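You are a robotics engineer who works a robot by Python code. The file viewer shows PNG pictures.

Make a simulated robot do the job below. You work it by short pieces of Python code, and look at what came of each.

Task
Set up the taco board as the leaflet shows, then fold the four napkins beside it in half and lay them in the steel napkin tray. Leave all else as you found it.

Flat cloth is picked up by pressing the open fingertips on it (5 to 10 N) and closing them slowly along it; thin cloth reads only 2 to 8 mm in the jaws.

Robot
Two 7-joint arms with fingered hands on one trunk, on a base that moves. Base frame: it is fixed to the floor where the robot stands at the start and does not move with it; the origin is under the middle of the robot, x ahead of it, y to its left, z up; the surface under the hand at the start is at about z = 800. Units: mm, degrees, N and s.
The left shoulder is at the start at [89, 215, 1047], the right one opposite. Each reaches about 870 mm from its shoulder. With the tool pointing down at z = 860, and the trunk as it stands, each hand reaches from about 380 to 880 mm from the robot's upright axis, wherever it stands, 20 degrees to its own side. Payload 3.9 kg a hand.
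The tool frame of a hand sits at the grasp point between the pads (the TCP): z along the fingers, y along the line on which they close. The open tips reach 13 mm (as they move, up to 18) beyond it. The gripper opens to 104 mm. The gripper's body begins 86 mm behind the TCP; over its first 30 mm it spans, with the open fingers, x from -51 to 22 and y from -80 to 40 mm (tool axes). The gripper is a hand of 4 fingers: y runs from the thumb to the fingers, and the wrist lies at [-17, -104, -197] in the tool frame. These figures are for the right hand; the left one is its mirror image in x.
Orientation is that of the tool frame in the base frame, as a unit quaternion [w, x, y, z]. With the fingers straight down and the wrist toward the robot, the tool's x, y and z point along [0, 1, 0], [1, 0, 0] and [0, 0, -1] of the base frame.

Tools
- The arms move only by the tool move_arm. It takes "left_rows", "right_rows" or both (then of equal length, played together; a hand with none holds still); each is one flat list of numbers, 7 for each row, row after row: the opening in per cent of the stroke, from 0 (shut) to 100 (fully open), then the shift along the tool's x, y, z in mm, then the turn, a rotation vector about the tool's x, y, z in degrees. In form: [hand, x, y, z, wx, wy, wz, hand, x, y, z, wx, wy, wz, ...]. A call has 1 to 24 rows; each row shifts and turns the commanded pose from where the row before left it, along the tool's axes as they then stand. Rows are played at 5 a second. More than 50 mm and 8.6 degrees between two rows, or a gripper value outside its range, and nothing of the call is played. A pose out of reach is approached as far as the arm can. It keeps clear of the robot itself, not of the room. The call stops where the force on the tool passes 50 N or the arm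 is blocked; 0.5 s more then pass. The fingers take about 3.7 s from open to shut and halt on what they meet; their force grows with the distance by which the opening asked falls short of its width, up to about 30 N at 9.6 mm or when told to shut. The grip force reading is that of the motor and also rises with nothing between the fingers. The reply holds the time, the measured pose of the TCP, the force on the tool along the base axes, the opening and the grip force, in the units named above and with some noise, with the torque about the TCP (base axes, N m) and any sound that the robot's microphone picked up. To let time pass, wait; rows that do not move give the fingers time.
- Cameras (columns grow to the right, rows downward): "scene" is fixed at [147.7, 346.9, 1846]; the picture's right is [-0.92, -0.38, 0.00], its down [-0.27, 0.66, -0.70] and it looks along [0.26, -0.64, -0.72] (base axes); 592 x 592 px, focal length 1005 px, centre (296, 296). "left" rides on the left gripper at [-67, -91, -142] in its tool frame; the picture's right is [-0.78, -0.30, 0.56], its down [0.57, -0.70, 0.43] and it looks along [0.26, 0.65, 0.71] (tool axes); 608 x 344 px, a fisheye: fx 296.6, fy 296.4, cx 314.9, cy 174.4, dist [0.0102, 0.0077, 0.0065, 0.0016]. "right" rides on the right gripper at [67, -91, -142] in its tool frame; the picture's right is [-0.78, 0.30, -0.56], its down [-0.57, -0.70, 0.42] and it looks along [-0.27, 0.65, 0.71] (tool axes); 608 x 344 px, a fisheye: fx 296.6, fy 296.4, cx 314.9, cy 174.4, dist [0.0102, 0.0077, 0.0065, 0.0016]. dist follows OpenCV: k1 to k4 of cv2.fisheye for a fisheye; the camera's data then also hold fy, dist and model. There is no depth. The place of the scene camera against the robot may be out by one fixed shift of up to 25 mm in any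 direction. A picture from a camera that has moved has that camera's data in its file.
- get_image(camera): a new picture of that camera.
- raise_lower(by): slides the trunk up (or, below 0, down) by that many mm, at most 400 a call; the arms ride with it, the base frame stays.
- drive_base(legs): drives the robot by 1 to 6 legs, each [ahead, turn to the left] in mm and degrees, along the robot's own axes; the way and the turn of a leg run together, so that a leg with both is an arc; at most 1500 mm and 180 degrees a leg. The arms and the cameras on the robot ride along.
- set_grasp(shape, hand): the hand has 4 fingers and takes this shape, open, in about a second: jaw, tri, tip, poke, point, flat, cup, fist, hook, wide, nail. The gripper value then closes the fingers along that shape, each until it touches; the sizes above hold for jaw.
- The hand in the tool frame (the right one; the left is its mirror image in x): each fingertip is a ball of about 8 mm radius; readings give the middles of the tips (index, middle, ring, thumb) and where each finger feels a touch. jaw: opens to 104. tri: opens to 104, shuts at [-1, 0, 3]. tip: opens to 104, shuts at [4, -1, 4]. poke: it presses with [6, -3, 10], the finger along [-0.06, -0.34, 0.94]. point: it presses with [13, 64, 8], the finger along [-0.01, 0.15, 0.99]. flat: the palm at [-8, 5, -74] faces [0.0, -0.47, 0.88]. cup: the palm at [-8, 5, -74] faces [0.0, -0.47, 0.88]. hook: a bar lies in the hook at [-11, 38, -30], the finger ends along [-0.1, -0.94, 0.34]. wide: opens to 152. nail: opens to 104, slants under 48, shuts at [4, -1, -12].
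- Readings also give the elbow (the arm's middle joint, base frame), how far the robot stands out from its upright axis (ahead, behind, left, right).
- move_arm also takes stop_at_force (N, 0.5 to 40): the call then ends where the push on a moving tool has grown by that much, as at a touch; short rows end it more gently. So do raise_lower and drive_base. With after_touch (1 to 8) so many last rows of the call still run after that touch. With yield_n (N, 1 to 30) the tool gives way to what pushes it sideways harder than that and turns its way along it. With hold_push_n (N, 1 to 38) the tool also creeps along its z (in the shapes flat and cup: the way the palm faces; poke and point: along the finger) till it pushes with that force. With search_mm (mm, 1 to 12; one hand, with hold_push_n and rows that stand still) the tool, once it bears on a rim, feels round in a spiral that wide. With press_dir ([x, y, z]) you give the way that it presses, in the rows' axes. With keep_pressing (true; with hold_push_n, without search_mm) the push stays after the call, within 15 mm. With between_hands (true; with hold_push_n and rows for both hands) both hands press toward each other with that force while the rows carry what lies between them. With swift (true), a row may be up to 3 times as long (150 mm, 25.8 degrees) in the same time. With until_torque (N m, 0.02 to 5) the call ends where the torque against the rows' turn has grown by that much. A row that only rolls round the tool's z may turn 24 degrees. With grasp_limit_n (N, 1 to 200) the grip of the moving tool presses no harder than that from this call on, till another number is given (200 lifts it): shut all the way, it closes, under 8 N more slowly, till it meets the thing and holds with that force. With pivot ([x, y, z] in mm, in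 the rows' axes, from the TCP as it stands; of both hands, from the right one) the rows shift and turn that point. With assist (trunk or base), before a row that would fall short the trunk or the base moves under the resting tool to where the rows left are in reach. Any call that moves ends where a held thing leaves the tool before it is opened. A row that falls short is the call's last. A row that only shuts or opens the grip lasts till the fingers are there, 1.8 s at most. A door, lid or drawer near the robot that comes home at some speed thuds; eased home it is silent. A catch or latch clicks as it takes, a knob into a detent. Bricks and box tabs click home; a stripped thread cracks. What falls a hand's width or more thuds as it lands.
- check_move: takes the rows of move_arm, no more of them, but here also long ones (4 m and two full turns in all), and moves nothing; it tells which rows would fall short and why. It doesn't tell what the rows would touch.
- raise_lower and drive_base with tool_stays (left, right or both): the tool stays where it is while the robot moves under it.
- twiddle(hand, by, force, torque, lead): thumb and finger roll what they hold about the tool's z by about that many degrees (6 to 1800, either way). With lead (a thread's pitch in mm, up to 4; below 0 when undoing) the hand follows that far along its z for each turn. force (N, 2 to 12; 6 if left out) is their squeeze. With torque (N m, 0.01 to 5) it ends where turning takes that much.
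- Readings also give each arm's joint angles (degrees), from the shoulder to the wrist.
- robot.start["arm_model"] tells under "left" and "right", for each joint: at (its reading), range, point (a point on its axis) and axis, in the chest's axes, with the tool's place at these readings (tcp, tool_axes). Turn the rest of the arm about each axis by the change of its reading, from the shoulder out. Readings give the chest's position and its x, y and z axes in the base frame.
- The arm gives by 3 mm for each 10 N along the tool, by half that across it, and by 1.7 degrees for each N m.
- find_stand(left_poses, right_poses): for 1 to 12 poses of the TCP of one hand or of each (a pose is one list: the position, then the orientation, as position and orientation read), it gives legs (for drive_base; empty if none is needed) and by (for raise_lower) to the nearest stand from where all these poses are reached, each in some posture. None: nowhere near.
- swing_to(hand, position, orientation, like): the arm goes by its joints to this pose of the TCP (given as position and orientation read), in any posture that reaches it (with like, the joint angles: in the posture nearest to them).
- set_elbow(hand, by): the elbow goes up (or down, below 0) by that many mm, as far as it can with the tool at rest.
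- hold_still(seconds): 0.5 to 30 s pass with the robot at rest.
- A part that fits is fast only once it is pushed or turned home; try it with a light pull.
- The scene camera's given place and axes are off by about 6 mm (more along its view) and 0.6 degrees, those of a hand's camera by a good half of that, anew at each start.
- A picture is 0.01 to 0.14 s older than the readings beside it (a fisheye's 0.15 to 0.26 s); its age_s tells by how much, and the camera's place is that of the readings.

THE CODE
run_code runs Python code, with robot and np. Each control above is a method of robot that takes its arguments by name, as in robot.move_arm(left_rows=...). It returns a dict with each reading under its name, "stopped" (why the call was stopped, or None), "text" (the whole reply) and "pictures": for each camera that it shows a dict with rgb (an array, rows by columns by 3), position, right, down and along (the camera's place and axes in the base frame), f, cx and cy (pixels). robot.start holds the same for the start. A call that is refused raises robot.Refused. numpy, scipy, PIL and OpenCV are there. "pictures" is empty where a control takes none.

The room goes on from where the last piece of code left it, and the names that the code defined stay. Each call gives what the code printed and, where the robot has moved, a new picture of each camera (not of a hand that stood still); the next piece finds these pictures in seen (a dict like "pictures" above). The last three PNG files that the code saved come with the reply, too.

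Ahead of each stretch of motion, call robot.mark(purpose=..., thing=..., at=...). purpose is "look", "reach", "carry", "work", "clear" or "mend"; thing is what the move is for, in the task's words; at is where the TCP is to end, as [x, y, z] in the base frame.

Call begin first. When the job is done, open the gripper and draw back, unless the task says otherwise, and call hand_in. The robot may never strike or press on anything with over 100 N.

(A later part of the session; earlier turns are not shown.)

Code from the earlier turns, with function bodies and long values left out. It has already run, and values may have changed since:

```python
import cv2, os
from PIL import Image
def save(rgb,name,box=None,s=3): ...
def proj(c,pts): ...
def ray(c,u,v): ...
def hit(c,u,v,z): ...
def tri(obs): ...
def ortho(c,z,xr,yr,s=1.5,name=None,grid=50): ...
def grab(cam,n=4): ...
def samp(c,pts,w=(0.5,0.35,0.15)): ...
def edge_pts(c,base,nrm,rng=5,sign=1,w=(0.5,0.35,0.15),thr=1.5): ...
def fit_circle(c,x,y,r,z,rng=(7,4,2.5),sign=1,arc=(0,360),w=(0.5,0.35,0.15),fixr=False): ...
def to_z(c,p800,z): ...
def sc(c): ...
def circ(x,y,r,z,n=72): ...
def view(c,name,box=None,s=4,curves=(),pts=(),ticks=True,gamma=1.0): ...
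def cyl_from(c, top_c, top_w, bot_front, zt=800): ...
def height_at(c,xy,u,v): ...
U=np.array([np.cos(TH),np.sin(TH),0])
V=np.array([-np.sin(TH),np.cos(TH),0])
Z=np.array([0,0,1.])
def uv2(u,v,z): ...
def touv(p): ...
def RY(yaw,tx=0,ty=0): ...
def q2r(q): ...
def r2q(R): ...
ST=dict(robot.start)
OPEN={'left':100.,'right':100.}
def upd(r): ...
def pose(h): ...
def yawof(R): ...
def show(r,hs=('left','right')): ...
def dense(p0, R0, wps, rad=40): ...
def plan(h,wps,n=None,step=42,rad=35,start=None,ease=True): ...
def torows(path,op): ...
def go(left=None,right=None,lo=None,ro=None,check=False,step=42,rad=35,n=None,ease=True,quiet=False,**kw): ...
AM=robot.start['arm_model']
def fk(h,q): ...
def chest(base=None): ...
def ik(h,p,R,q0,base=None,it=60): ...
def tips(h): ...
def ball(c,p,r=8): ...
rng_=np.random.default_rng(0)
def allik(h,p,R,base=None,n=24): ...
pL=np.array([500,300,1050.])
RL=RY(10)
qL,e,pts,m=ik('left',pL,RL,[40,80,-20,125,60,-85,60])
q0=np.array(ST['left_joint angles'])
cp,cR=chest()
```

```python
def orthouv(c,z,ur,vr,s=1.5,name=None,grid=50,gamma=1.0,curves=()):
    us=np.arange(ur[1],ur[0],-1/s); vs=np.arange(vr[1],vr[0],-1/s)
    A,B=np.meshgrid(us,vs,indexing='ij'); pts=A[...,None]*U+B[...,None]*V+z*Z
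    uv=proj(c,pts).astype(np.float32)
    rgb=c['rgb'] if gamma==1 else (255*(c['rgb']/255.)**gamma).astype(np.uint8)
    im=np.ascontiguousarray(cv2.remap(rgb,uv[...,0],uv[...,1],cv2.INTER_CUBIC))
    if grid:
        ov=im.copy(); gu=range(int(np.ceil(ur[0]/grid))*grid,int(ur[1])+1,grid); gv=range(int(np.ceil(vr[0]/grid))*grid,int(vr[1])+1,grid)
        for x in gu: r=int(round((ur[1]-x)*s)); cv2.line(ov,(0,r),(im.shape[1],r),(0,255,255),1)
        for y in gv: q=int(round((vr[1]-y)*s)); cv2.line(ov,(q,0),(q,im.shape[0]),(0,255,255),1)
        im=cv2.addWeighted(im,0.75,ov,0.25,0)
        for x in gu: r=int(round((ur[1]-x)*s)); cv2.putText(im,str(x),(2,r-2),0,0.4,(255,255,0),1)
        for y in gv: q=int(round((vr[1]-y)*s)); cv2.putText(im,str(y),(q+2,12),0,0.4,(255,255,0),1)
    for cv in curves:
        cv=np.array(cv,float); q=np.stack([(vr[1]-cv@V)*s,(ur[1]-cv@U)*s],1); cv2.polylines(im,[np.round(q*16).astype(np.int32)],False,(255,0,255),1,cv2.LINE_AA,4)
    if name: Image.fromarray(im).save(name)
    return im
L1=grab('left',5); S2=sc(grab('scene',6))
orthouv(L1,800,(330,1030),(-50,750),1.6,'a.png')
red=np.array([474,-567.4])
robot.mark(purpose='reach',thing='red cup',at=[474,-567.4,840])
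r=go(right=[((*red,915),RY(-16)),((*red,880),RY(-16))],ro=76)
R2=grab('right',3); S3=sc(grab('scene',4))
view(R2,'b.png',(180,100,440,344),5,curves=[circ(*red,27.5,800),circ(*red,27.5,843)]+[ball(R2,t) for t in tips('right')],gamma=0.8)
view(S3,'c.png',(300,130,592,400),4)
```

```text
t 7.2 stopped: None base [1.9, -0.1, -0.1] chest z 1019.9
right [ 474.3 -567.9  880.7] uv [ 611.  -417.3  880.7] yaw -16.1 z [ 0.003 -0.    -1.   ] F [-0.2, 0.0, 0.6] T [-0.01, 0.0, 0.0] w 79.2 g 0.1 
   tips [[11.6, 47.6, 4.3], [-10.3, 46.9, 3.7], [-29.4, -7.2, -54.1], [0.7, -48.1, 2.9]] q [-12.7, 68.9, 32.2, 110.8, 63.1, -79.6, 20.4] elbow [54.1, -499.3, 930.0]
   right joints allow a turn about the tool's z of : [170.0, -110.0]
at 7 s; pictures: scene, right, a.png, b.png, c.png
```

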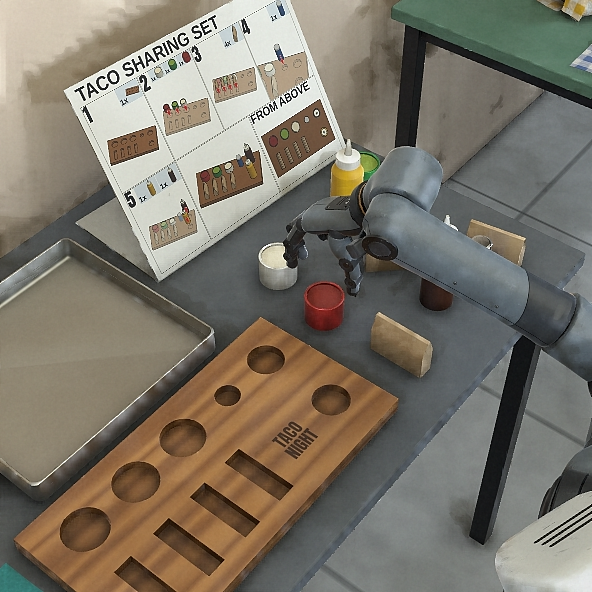

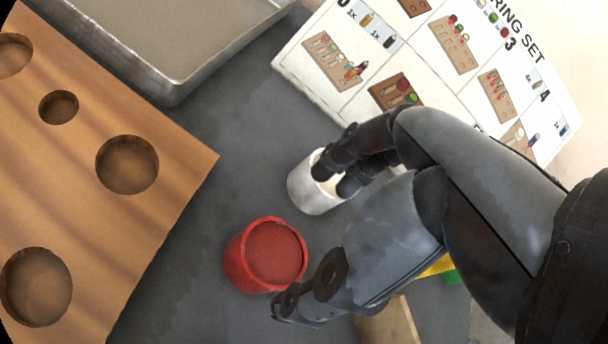

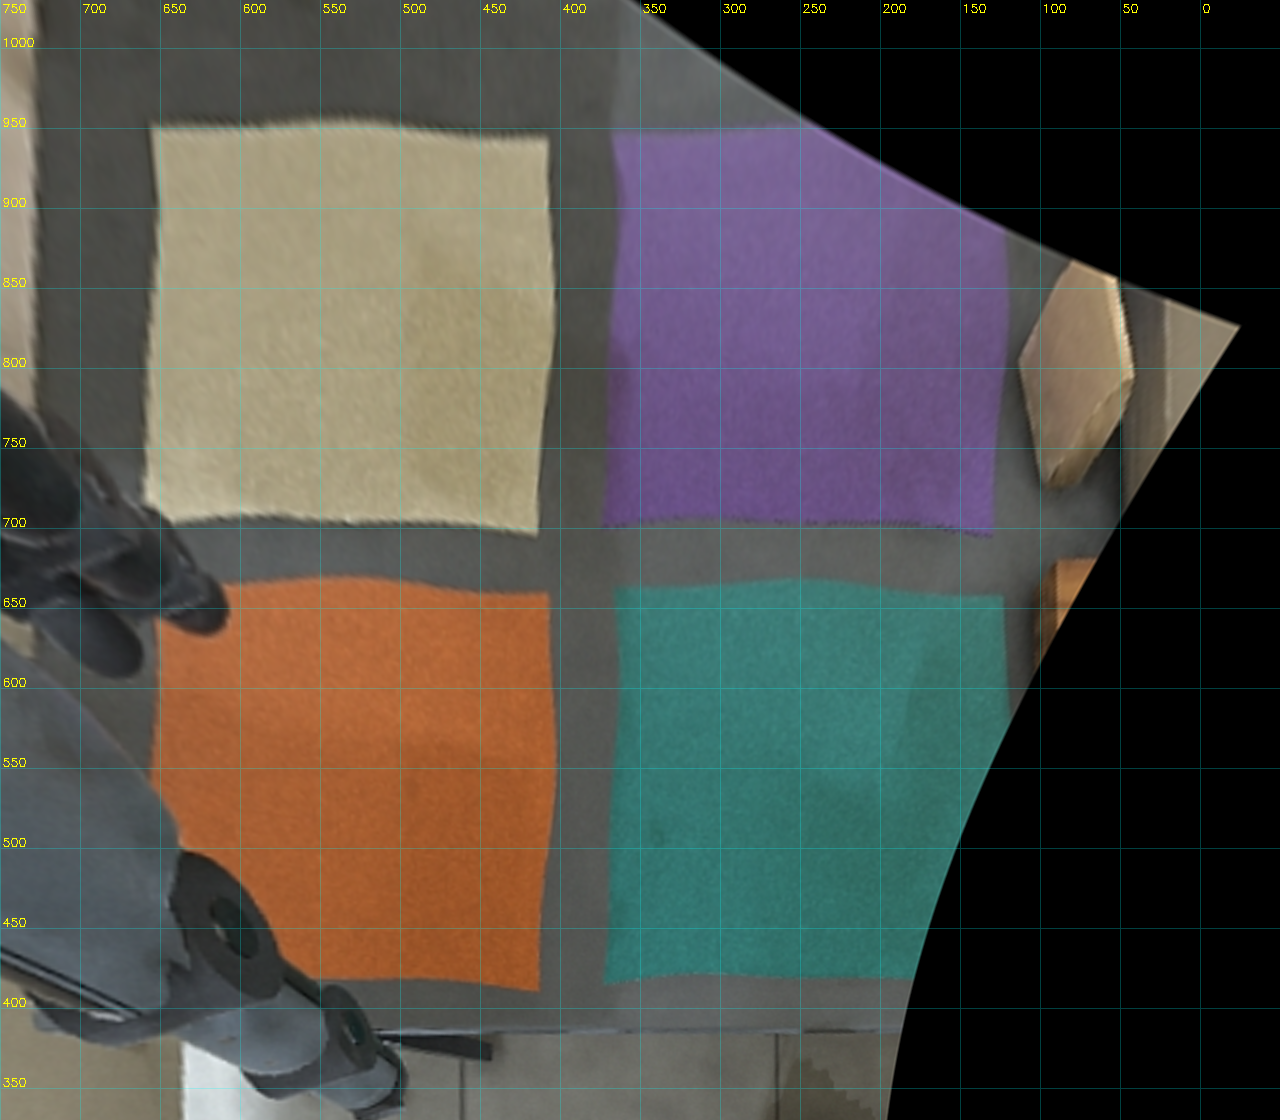

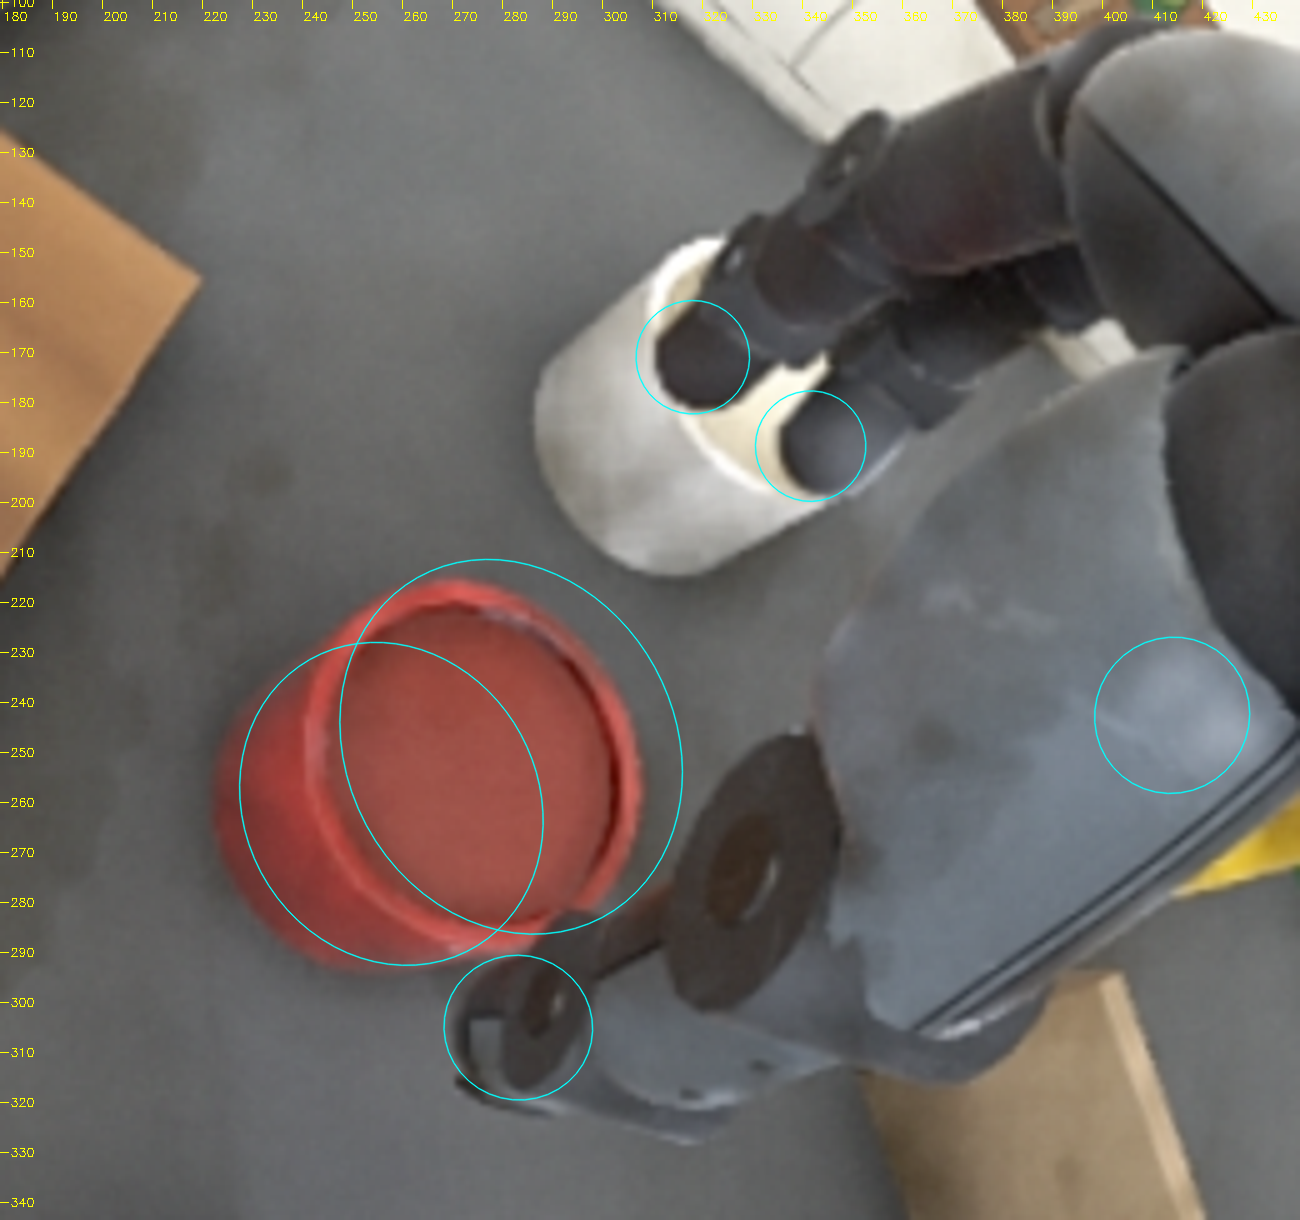

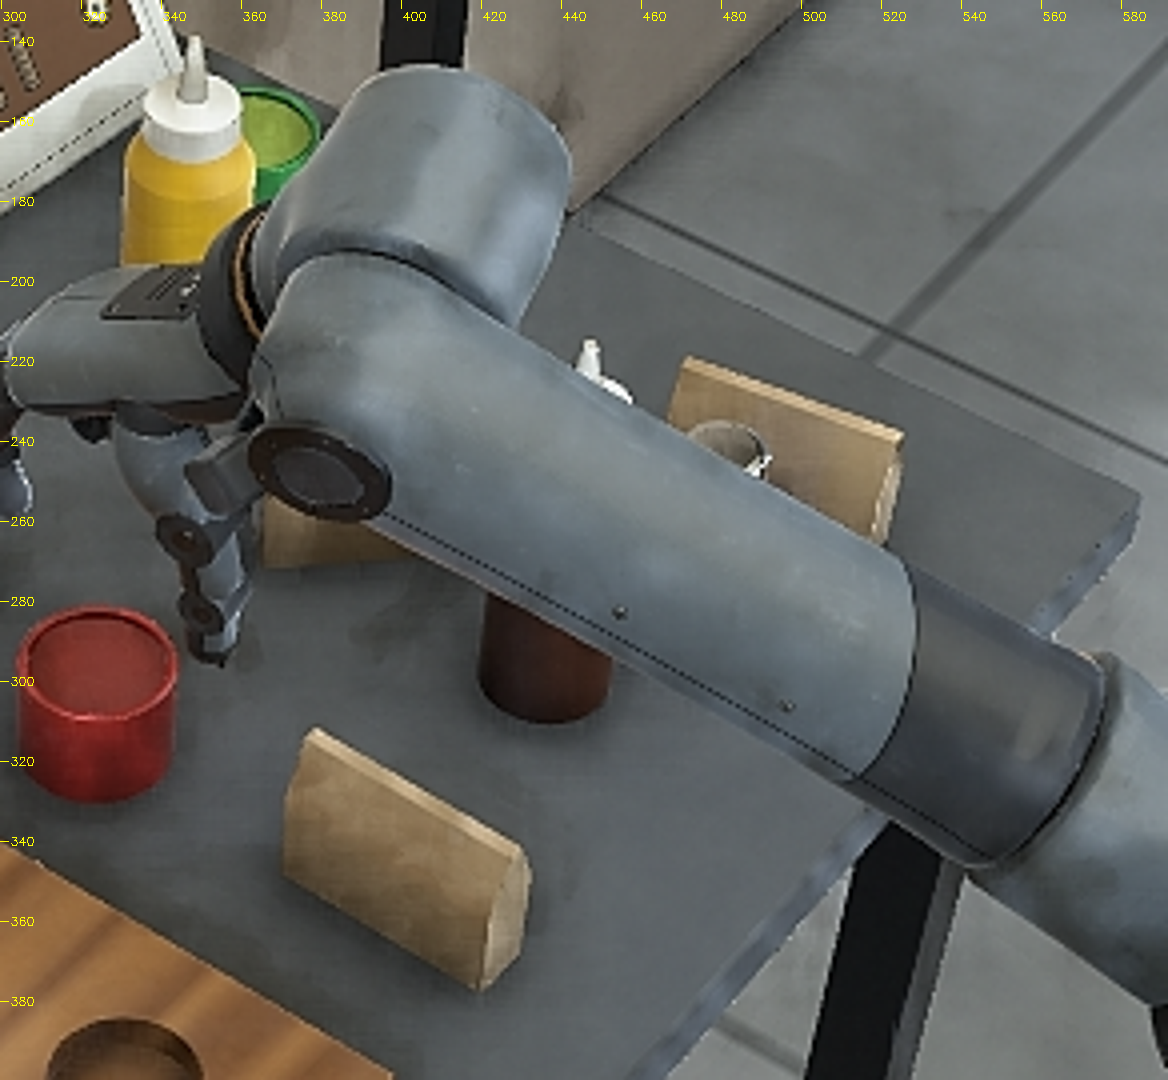

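```python
R2=grab('right',3)
HO={'h1':np.array([598.2,-127.0]),'h2':np.array([575.4,-206.9]),'h3':np.array([552.8,-286.5]),'hs':np.array([529.7,-368.2]),'hb':np.array([508.5,-442.8]),'hy':np.array([403.7,-413.4])}
HR={'h1':29.2,'h2':29.2,'h3':29.2,'hs':17.05,'hb':25.2,'hy':25.2}
for z in (820,824,828):
    out={}
    for h in('hs','hb','hy'):
        q,p,g=fit_circle(R2,*HO[h],HR[h],z); out[h]=q; print(z,h,q.round(1),(q[:2]-HO[h]).round(1),round(g,2))
    print('  d',np.linalg.norm(out['hb'][:2]-out['hy'][:2]).round(1),np.linalg.norm(out['hs'][:2]-out['hy'][:2]).round(1),'ref',np.linalg.norm(HO['hb']-HO['hy']).round(1),np.linalg.norm(HO['hs']-HO['hy']).round(1))
for z in (838,843):
    q,p,g=fit_circle(R2,470,-563,27.5,z,rng=(4,3,2),sign=-1,w=(1,-0.3,-0.3)); print(z,q.round(1),g)
view(R2,'a.png',(180,100,440,344),5,curves=[circ(*q,800),circ(*q,843)],gamma=0.8)
view(S3,'b.png',(260,200,400,340),8,curves=[ball(S3,t) for t in tips('right')])
```

```text
820 hs [ 525.8 -371.8   16.7] [-3.9 -3.6] 1.0
820 hb [ 505.1 -444.1   24.4] [-3.4 -1.3] 1.0
820 hy [ 403.7 -415.9   24.4] [-0.  -2.5] 1.0
  d 105.3 129.8 ref 108.8 133.9
824 hs [ 523.4 -373.9   16.3] [-6.3 -5.7] 1.0
824 hb [ 503.2 -444.8   23.9] [-5.3 -2. ] 1.0
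824 hy [ 403.7 -417.1   23.9] [-0.  -3.7] 1.0
  d 103.3 127.2 ref 108.8 133.9
828 hs [ 530.  -369.9    9.1] [ 0.3 -1.7] 0.56
828 hb [ 501.2 -445.4   23.5] [-7.3 -2.6] 1.0
828 hy [ 403.7 -418.3   23.4] [ 0.  -4.9] 1.0
  d 101.2 135.2 ref 108.8 133.9
838 [ 471.2 -563.7   27.1] 0.9666666666666667
843 [ 469.4 -561.4   26.4] 0.9555555555555556
at 7 s; pictures: a.png, b.png
```

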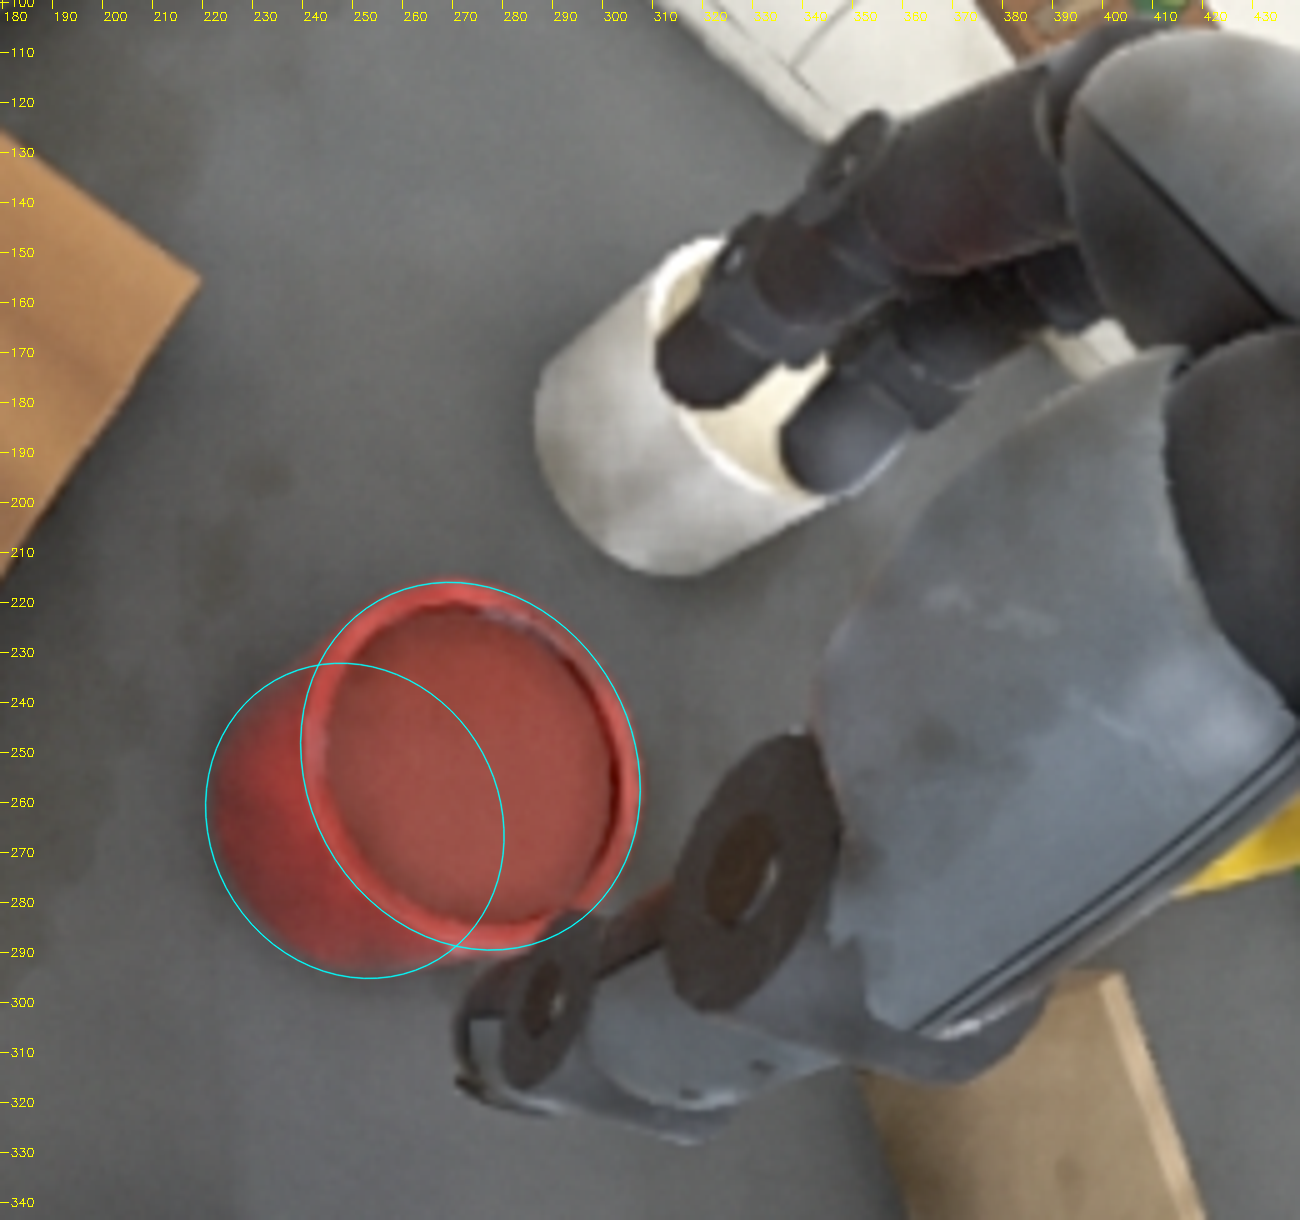

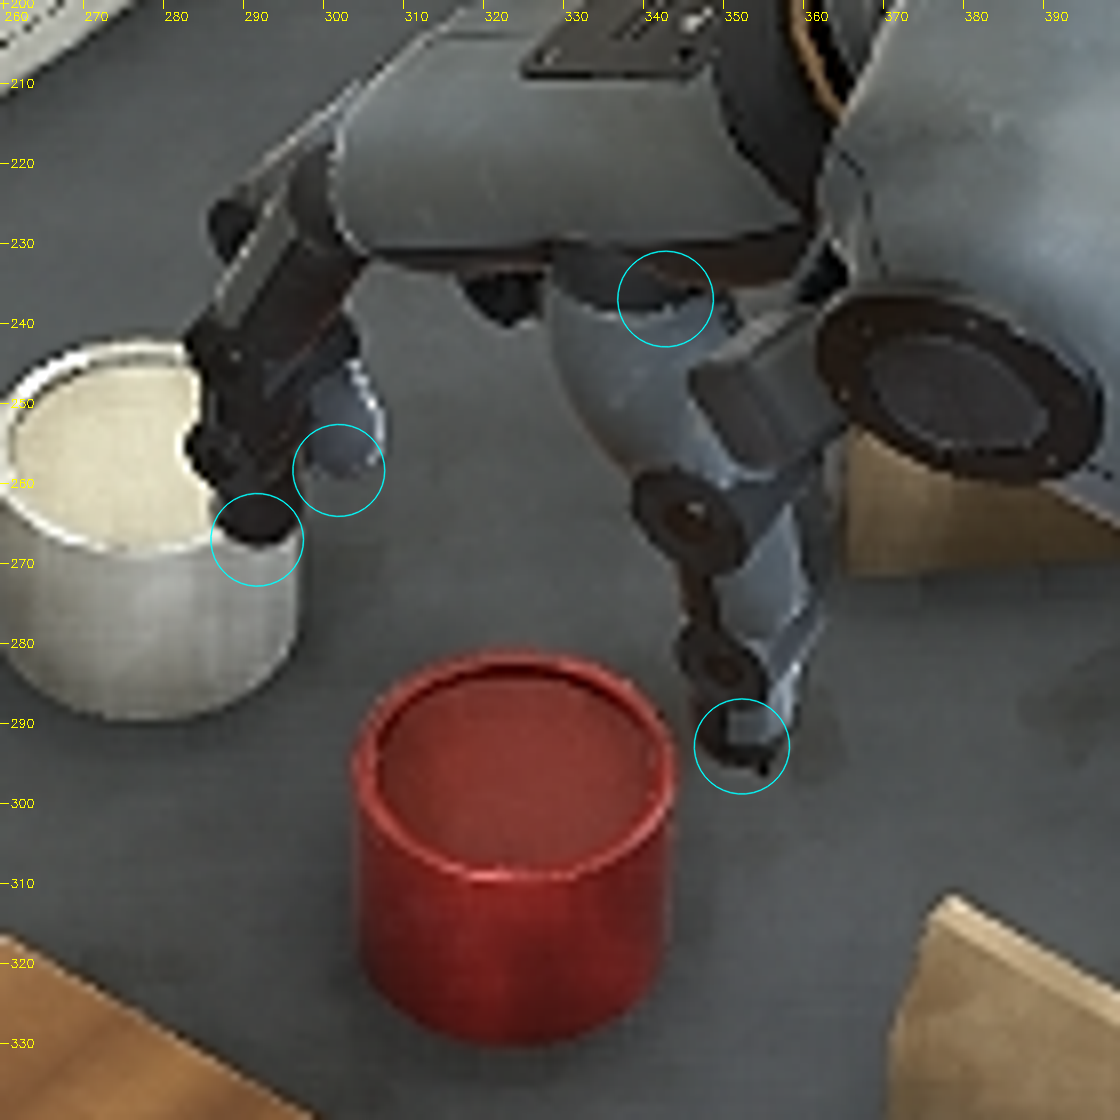

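```python
print(R2['age_s'],R2['position'])
r=upd(robot.hold_still(seconds=0.5)); show(r,('right',))
R2=grab('right',3); S3=sc(grab('scene',3)); print(R2['age_s'],R2['position'])
for z in (820,824):
    out={}
    for h in('hs','hb','hy'):
        q,p,g=fit_circle(R2,*HO[h],HR[h],z); out[h]=q; print(z,h,q.round(1),(q[:2]-HO[h]).round(1),round(g,2))
    print('  d',np.linalg.norm(out['hb'][:2]-out['hy'][:2]).round(1),np.linalg.norm(out['hs'][:2]-out['hy'][:2]).round(1),'ref',np.linalg.norm(HO['hb']-HO['hy']).round(1),np.linalg.norm(HO['hs']-HO['hy']).round(1))
for z in (838,843):
    q,p,g=fit_circle(R2,472,-565,27.5,z,rng=(4,3,2),sign=-1,w=(1,-0.3,-0.3)); print(z,q.round(1),g)
view(R2,'a.png',(180,100,440,344),5,curves=[circ(*q,800),circ(*q,843)],gamma=0.8)
view(S3,'b.png',(260,200,400,340),8,curves=[ball(S3,t) for t in tips('right')])
```

```text
0.228 [ 405.5 -478.5 1022.9]
t 7.7 stopped: None base [1.9, -0.1, -0.1] chest z 1019.9
right [ 474.1 -567.7  880.9] uv [ 610.8 -417.2  880.9] yaw -16.1 z [ 0.003 -0.    -1.   ] F [-0.4, -0.1, 0.2] T [0.0, -0.05, -0.01] w 79.2 g 0.1 
   tips [[11.6, 47.6, 4.3], [-10.3, 46.9, 3.7], [-29.4, -7.2, -54.1], [0.7, -48.1, 2.9]] q [-12.8, 68.9, 32.3, 110.9, 63.1, -79.5, 20.4] elbow [52.9, -499.0, 930.1]
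   left_mean force : [0.01, -0.26, 0.38]
   right_mean force : [-0.34, 0.0, 0.28]
0.207 [ 405.1 -478.3 1023. ]
820 hs [ 529.1 -365.9   17.4] [-0.6  2.3] 1.0
820 hb [ 508.  -441.8   25.5] [-0.5  1. ] 1.0
820 hy [ 401.3 -412.5   25.7] [-2.4  0.9] 1.0
  d 110.6 136.0 ref 108.8 133.9
824 hs [ 526.7 -368.1   17.1] [-3.   0.1] 1.0
824 hb [ 505.9 -442.5   25. ] [-2.6  0.3] 1.0
824 hy [ 401.4 -413.8   25.2] [-2.3 -0.4] 1.0
  d 108.4 133.4 ref 108.8 133.9
838 [ 473.6 -568.1   28.5] 0.9659090909090909
843 [ 471.7 -565.7   27.7] 0.9545454545454546
at 8 s; pictures: scene, a.png, b.png
```

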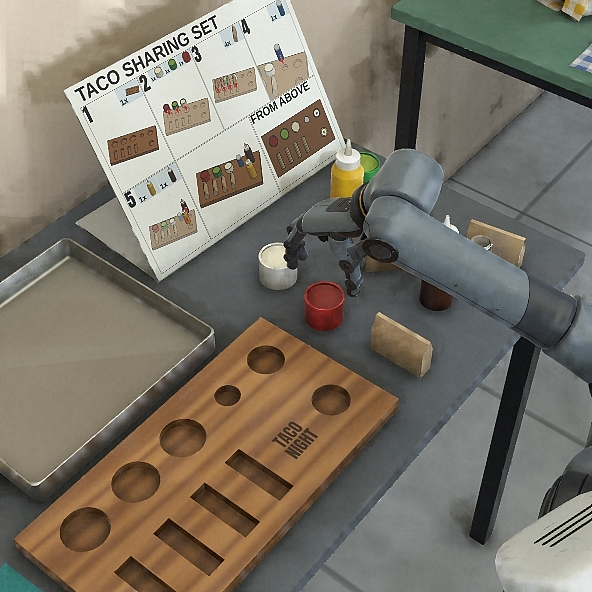

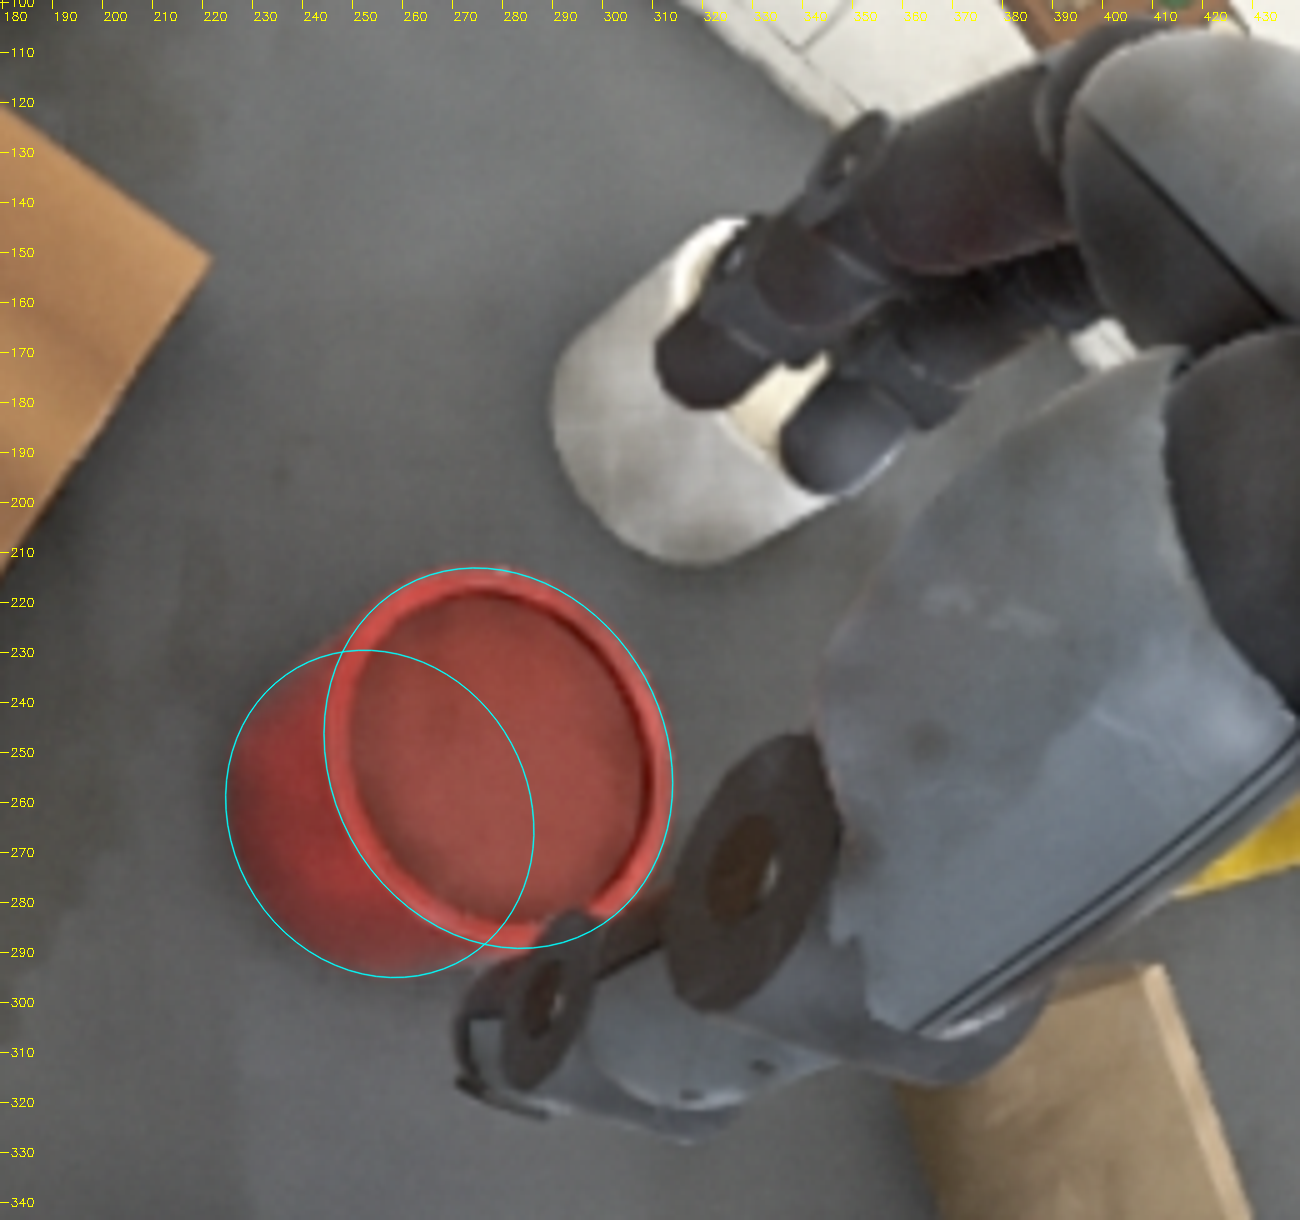

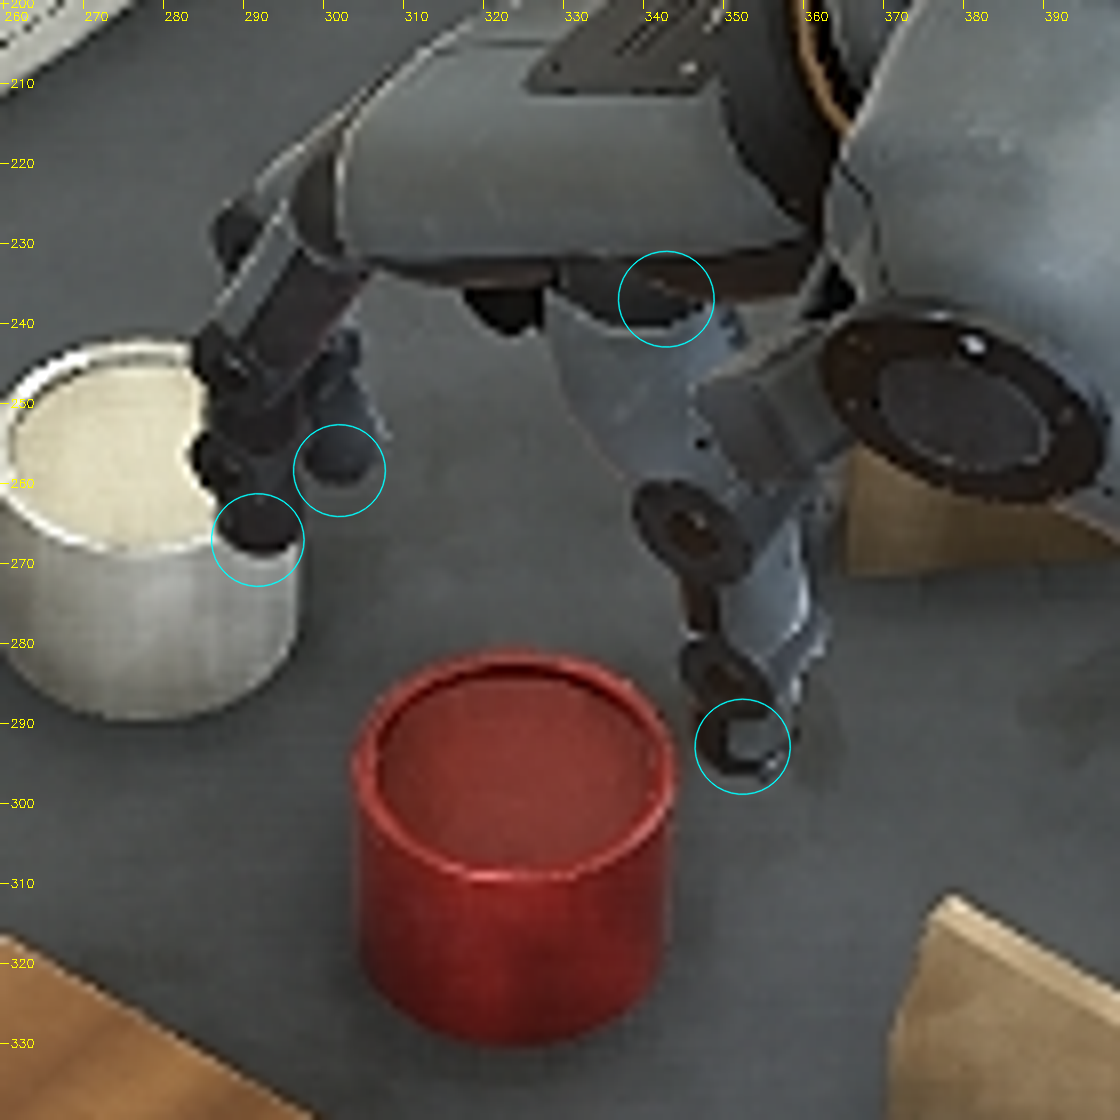

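```python
def still(h,op,n=1,**kw):
    hs=(h,) if isinstance(h,str) else h
    r=upd(robot.move_arm(**{x+'_rows':[float(op),0,0,0,0,0,0]*n for x in hs},**kw))
    for x in hs: OPEN[x]=float(op)
    return r
def settle(): return upd(robot.hold_still(seconds=0.5))
pr=np.array([471.3,-565.1,836])
r=go(right=[(pr,RY(-16))],n=4,ro=70,quiet=True)
r=still('right',0,1,grasp_limit_n=8); show(r,('right',))
r=settle(); show(r,('right',))
```

```text
t 10.9 stopped: None base [1.9, -0.1, -0.1] chest z 1019.9
right [ 471.6 -564.7  835.3] uv [ 607.5 -415.   835.3] yaw -16.1 z [ 0.003 -0.    -1.   ] F [0.2, 0.3, -0.1] T [-0.03, 0.0, -0.01] w 48.4 g 8.9 
   tips [[9.6, 30.2, 3.7], [-10.7, 29.6, 3.9], [-30.1, -6.2, -58.6], [0.0, -35.4, 2.6]] q [-15.4, 64.7, 29.2, 112.2, 58.8, -75.1, 20.3] elbow [41.0, -491.0, 910.1]
   left_mean force : [-0.01, -0.24, 0.38]
   right_mean force : [0.02, -0.06, 0.06]
   right_touch : [[8.4, 25.0, 3.8], [-8.6, 25.5, 4.1], None, [-0.1, -28.5, 3.4]]
   right joints allow a turn about the tool's z of : [150.0, -120.0]
t 11.4 stopped: None base [1.9, -0.1, -0.1] chest z 1019.9
right [ 471.6 -564.7  835.3] uv [ 607.5 -415.   835.3] yaw -16.1 z [ 0.003 -0.    -1.   ] F [0.0, 0.2, -0.1] T [-0.01, -0.02, -0.01] w 48.4 g 8.2 
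   tips [[9.6, 30.2, 3.7], [-10.7, 29.6, 3.9], [-29.8, -7.4, -61.7], [0.0, -35.4, 2.6]] q [-15.4, 64.8, 29.2, 112.2, 58.8, -75.1, 20.3] elbow [41.0, -491.0, 910.1]
   left_mean force : [-0.01, -0.21, 0.37]
   right_mean force : [0.01, 0.18, 0.08]
   right_touch : [[7.9, 24.7, 3.9], [-9.0, 24.6, 3.2], None, [0.6, -29.6, 3.1]]
at 11 s; pictures: scene, right
```

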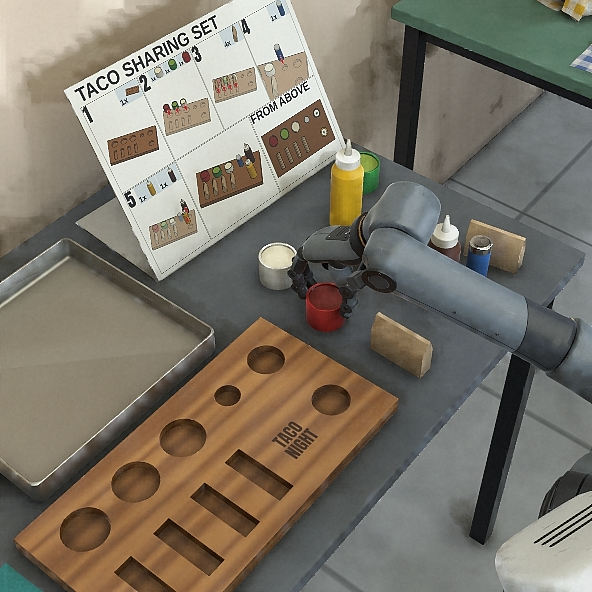

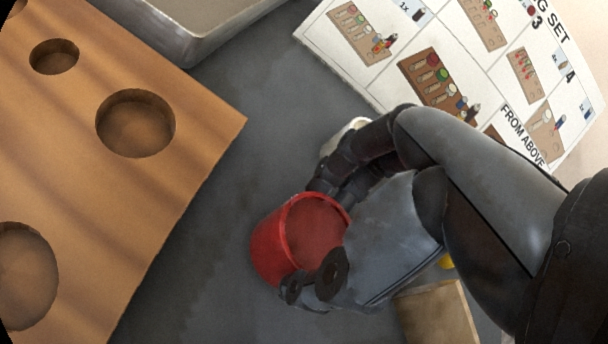

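```python
Rg=grab('right',3); p,R=pose('right')
q,_,g=fit_circle(Rg,470,-565,27.6,843,rng=(3,2),sign=-1,w=(1,-0.4,-0.4),arc=(180,360+20),fixr=True); print('rim',q,g,R.inv().apply([q[0]-p[0],q[1]-p[1],0]))
q2,_,g=fit_circle(Rg,470,-565,27.6,800,rng=(3,2),sign=-1,w=(1,-0.4,-0.4),arc=(60,200),fixr=True); print('base',q2,g,R.inv().apply([q2[0]-p[0],q2[1]-p[1],0]))
view(Rg,'a.png',(220,160,400,320),6,curves=[circ(*q,800),circ(*q,843)],gamma=0.8)
t1=np.r_[HO['h1']+[-1,0],870]
robot.mark(purpose='carry',thing='red cup',at=[597,-127,843])
r=go(right=[(p+[0,0,55],R),(t1+[0,0,20],RY(0)),(t1,RY(0))],quiet=True,step=40)
r=settle(); show(r,('right',))
R3=grab('right',3); S4=sc(grab('scene',3)); p,R=pose('right')
cc=p+R.apply([-0.5,-1.4,0])
view(R3,'b.png',(160,140,400,344),6,curves=[circ(*cc[:2],27.6,p[2]-35.3),circ(*cc[:2],27.6,p[2]+7.7),circ(*HO['h1'],29.2,824)],gamma=0.8)
view(S4,'c.png',(20,430,180,580),7,curves=[circ(*cc[:2],27.6,p[2]-35.3),circ(*cc[:2],27.6,p[2]+7.7),circ(*HO['h1'],29.2,824)])
```

```text
rim [ 468.4318371 -564.6945504   27.6      ] 0.9215686274509803 [-0.8733268  -3.04540759 -0.00887653]
base [ 468.61380575 -565.1029521    27.6       ] 1.0 [-1.21524948 -2.75732259 -0.00820502]
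t 15.3 stopped: None base [1.9, -0.1, -0.1] chest z 1020.9
right [ 596.  -127.2  869.9] uv [608.1  39.9 869.9] yaw -0.2 z [-0.003  0.    -1.   ] F [-0.1, 0.2, -1.4] T [-0.03, 0.0, -0.02] w 48.3 g 8.0 
   tips [[9.6, 30.2, 3.7], [-10.7, 29.6, 3.9], [-29.7, -3.9, -65.8], [0.0, -35.4, 2.6]] q [51.2, 52.0, -41.8, 118.0, 44.0, -90.8, 61.5] elbow [293.8, -404.1, 939.9]
   left_mean force : [-0.07, -0.05, 0.08]
   right_mean force : [-0.14, 0.01, -1.24]
   right_touch : [[7.6, 25.0, 3.8], [-9.2, 25.6, 4.9], None, [0.3, -28.8, 2.8]]
at 15 s; pictures: scene, right, a.png, b.png, c.png
```

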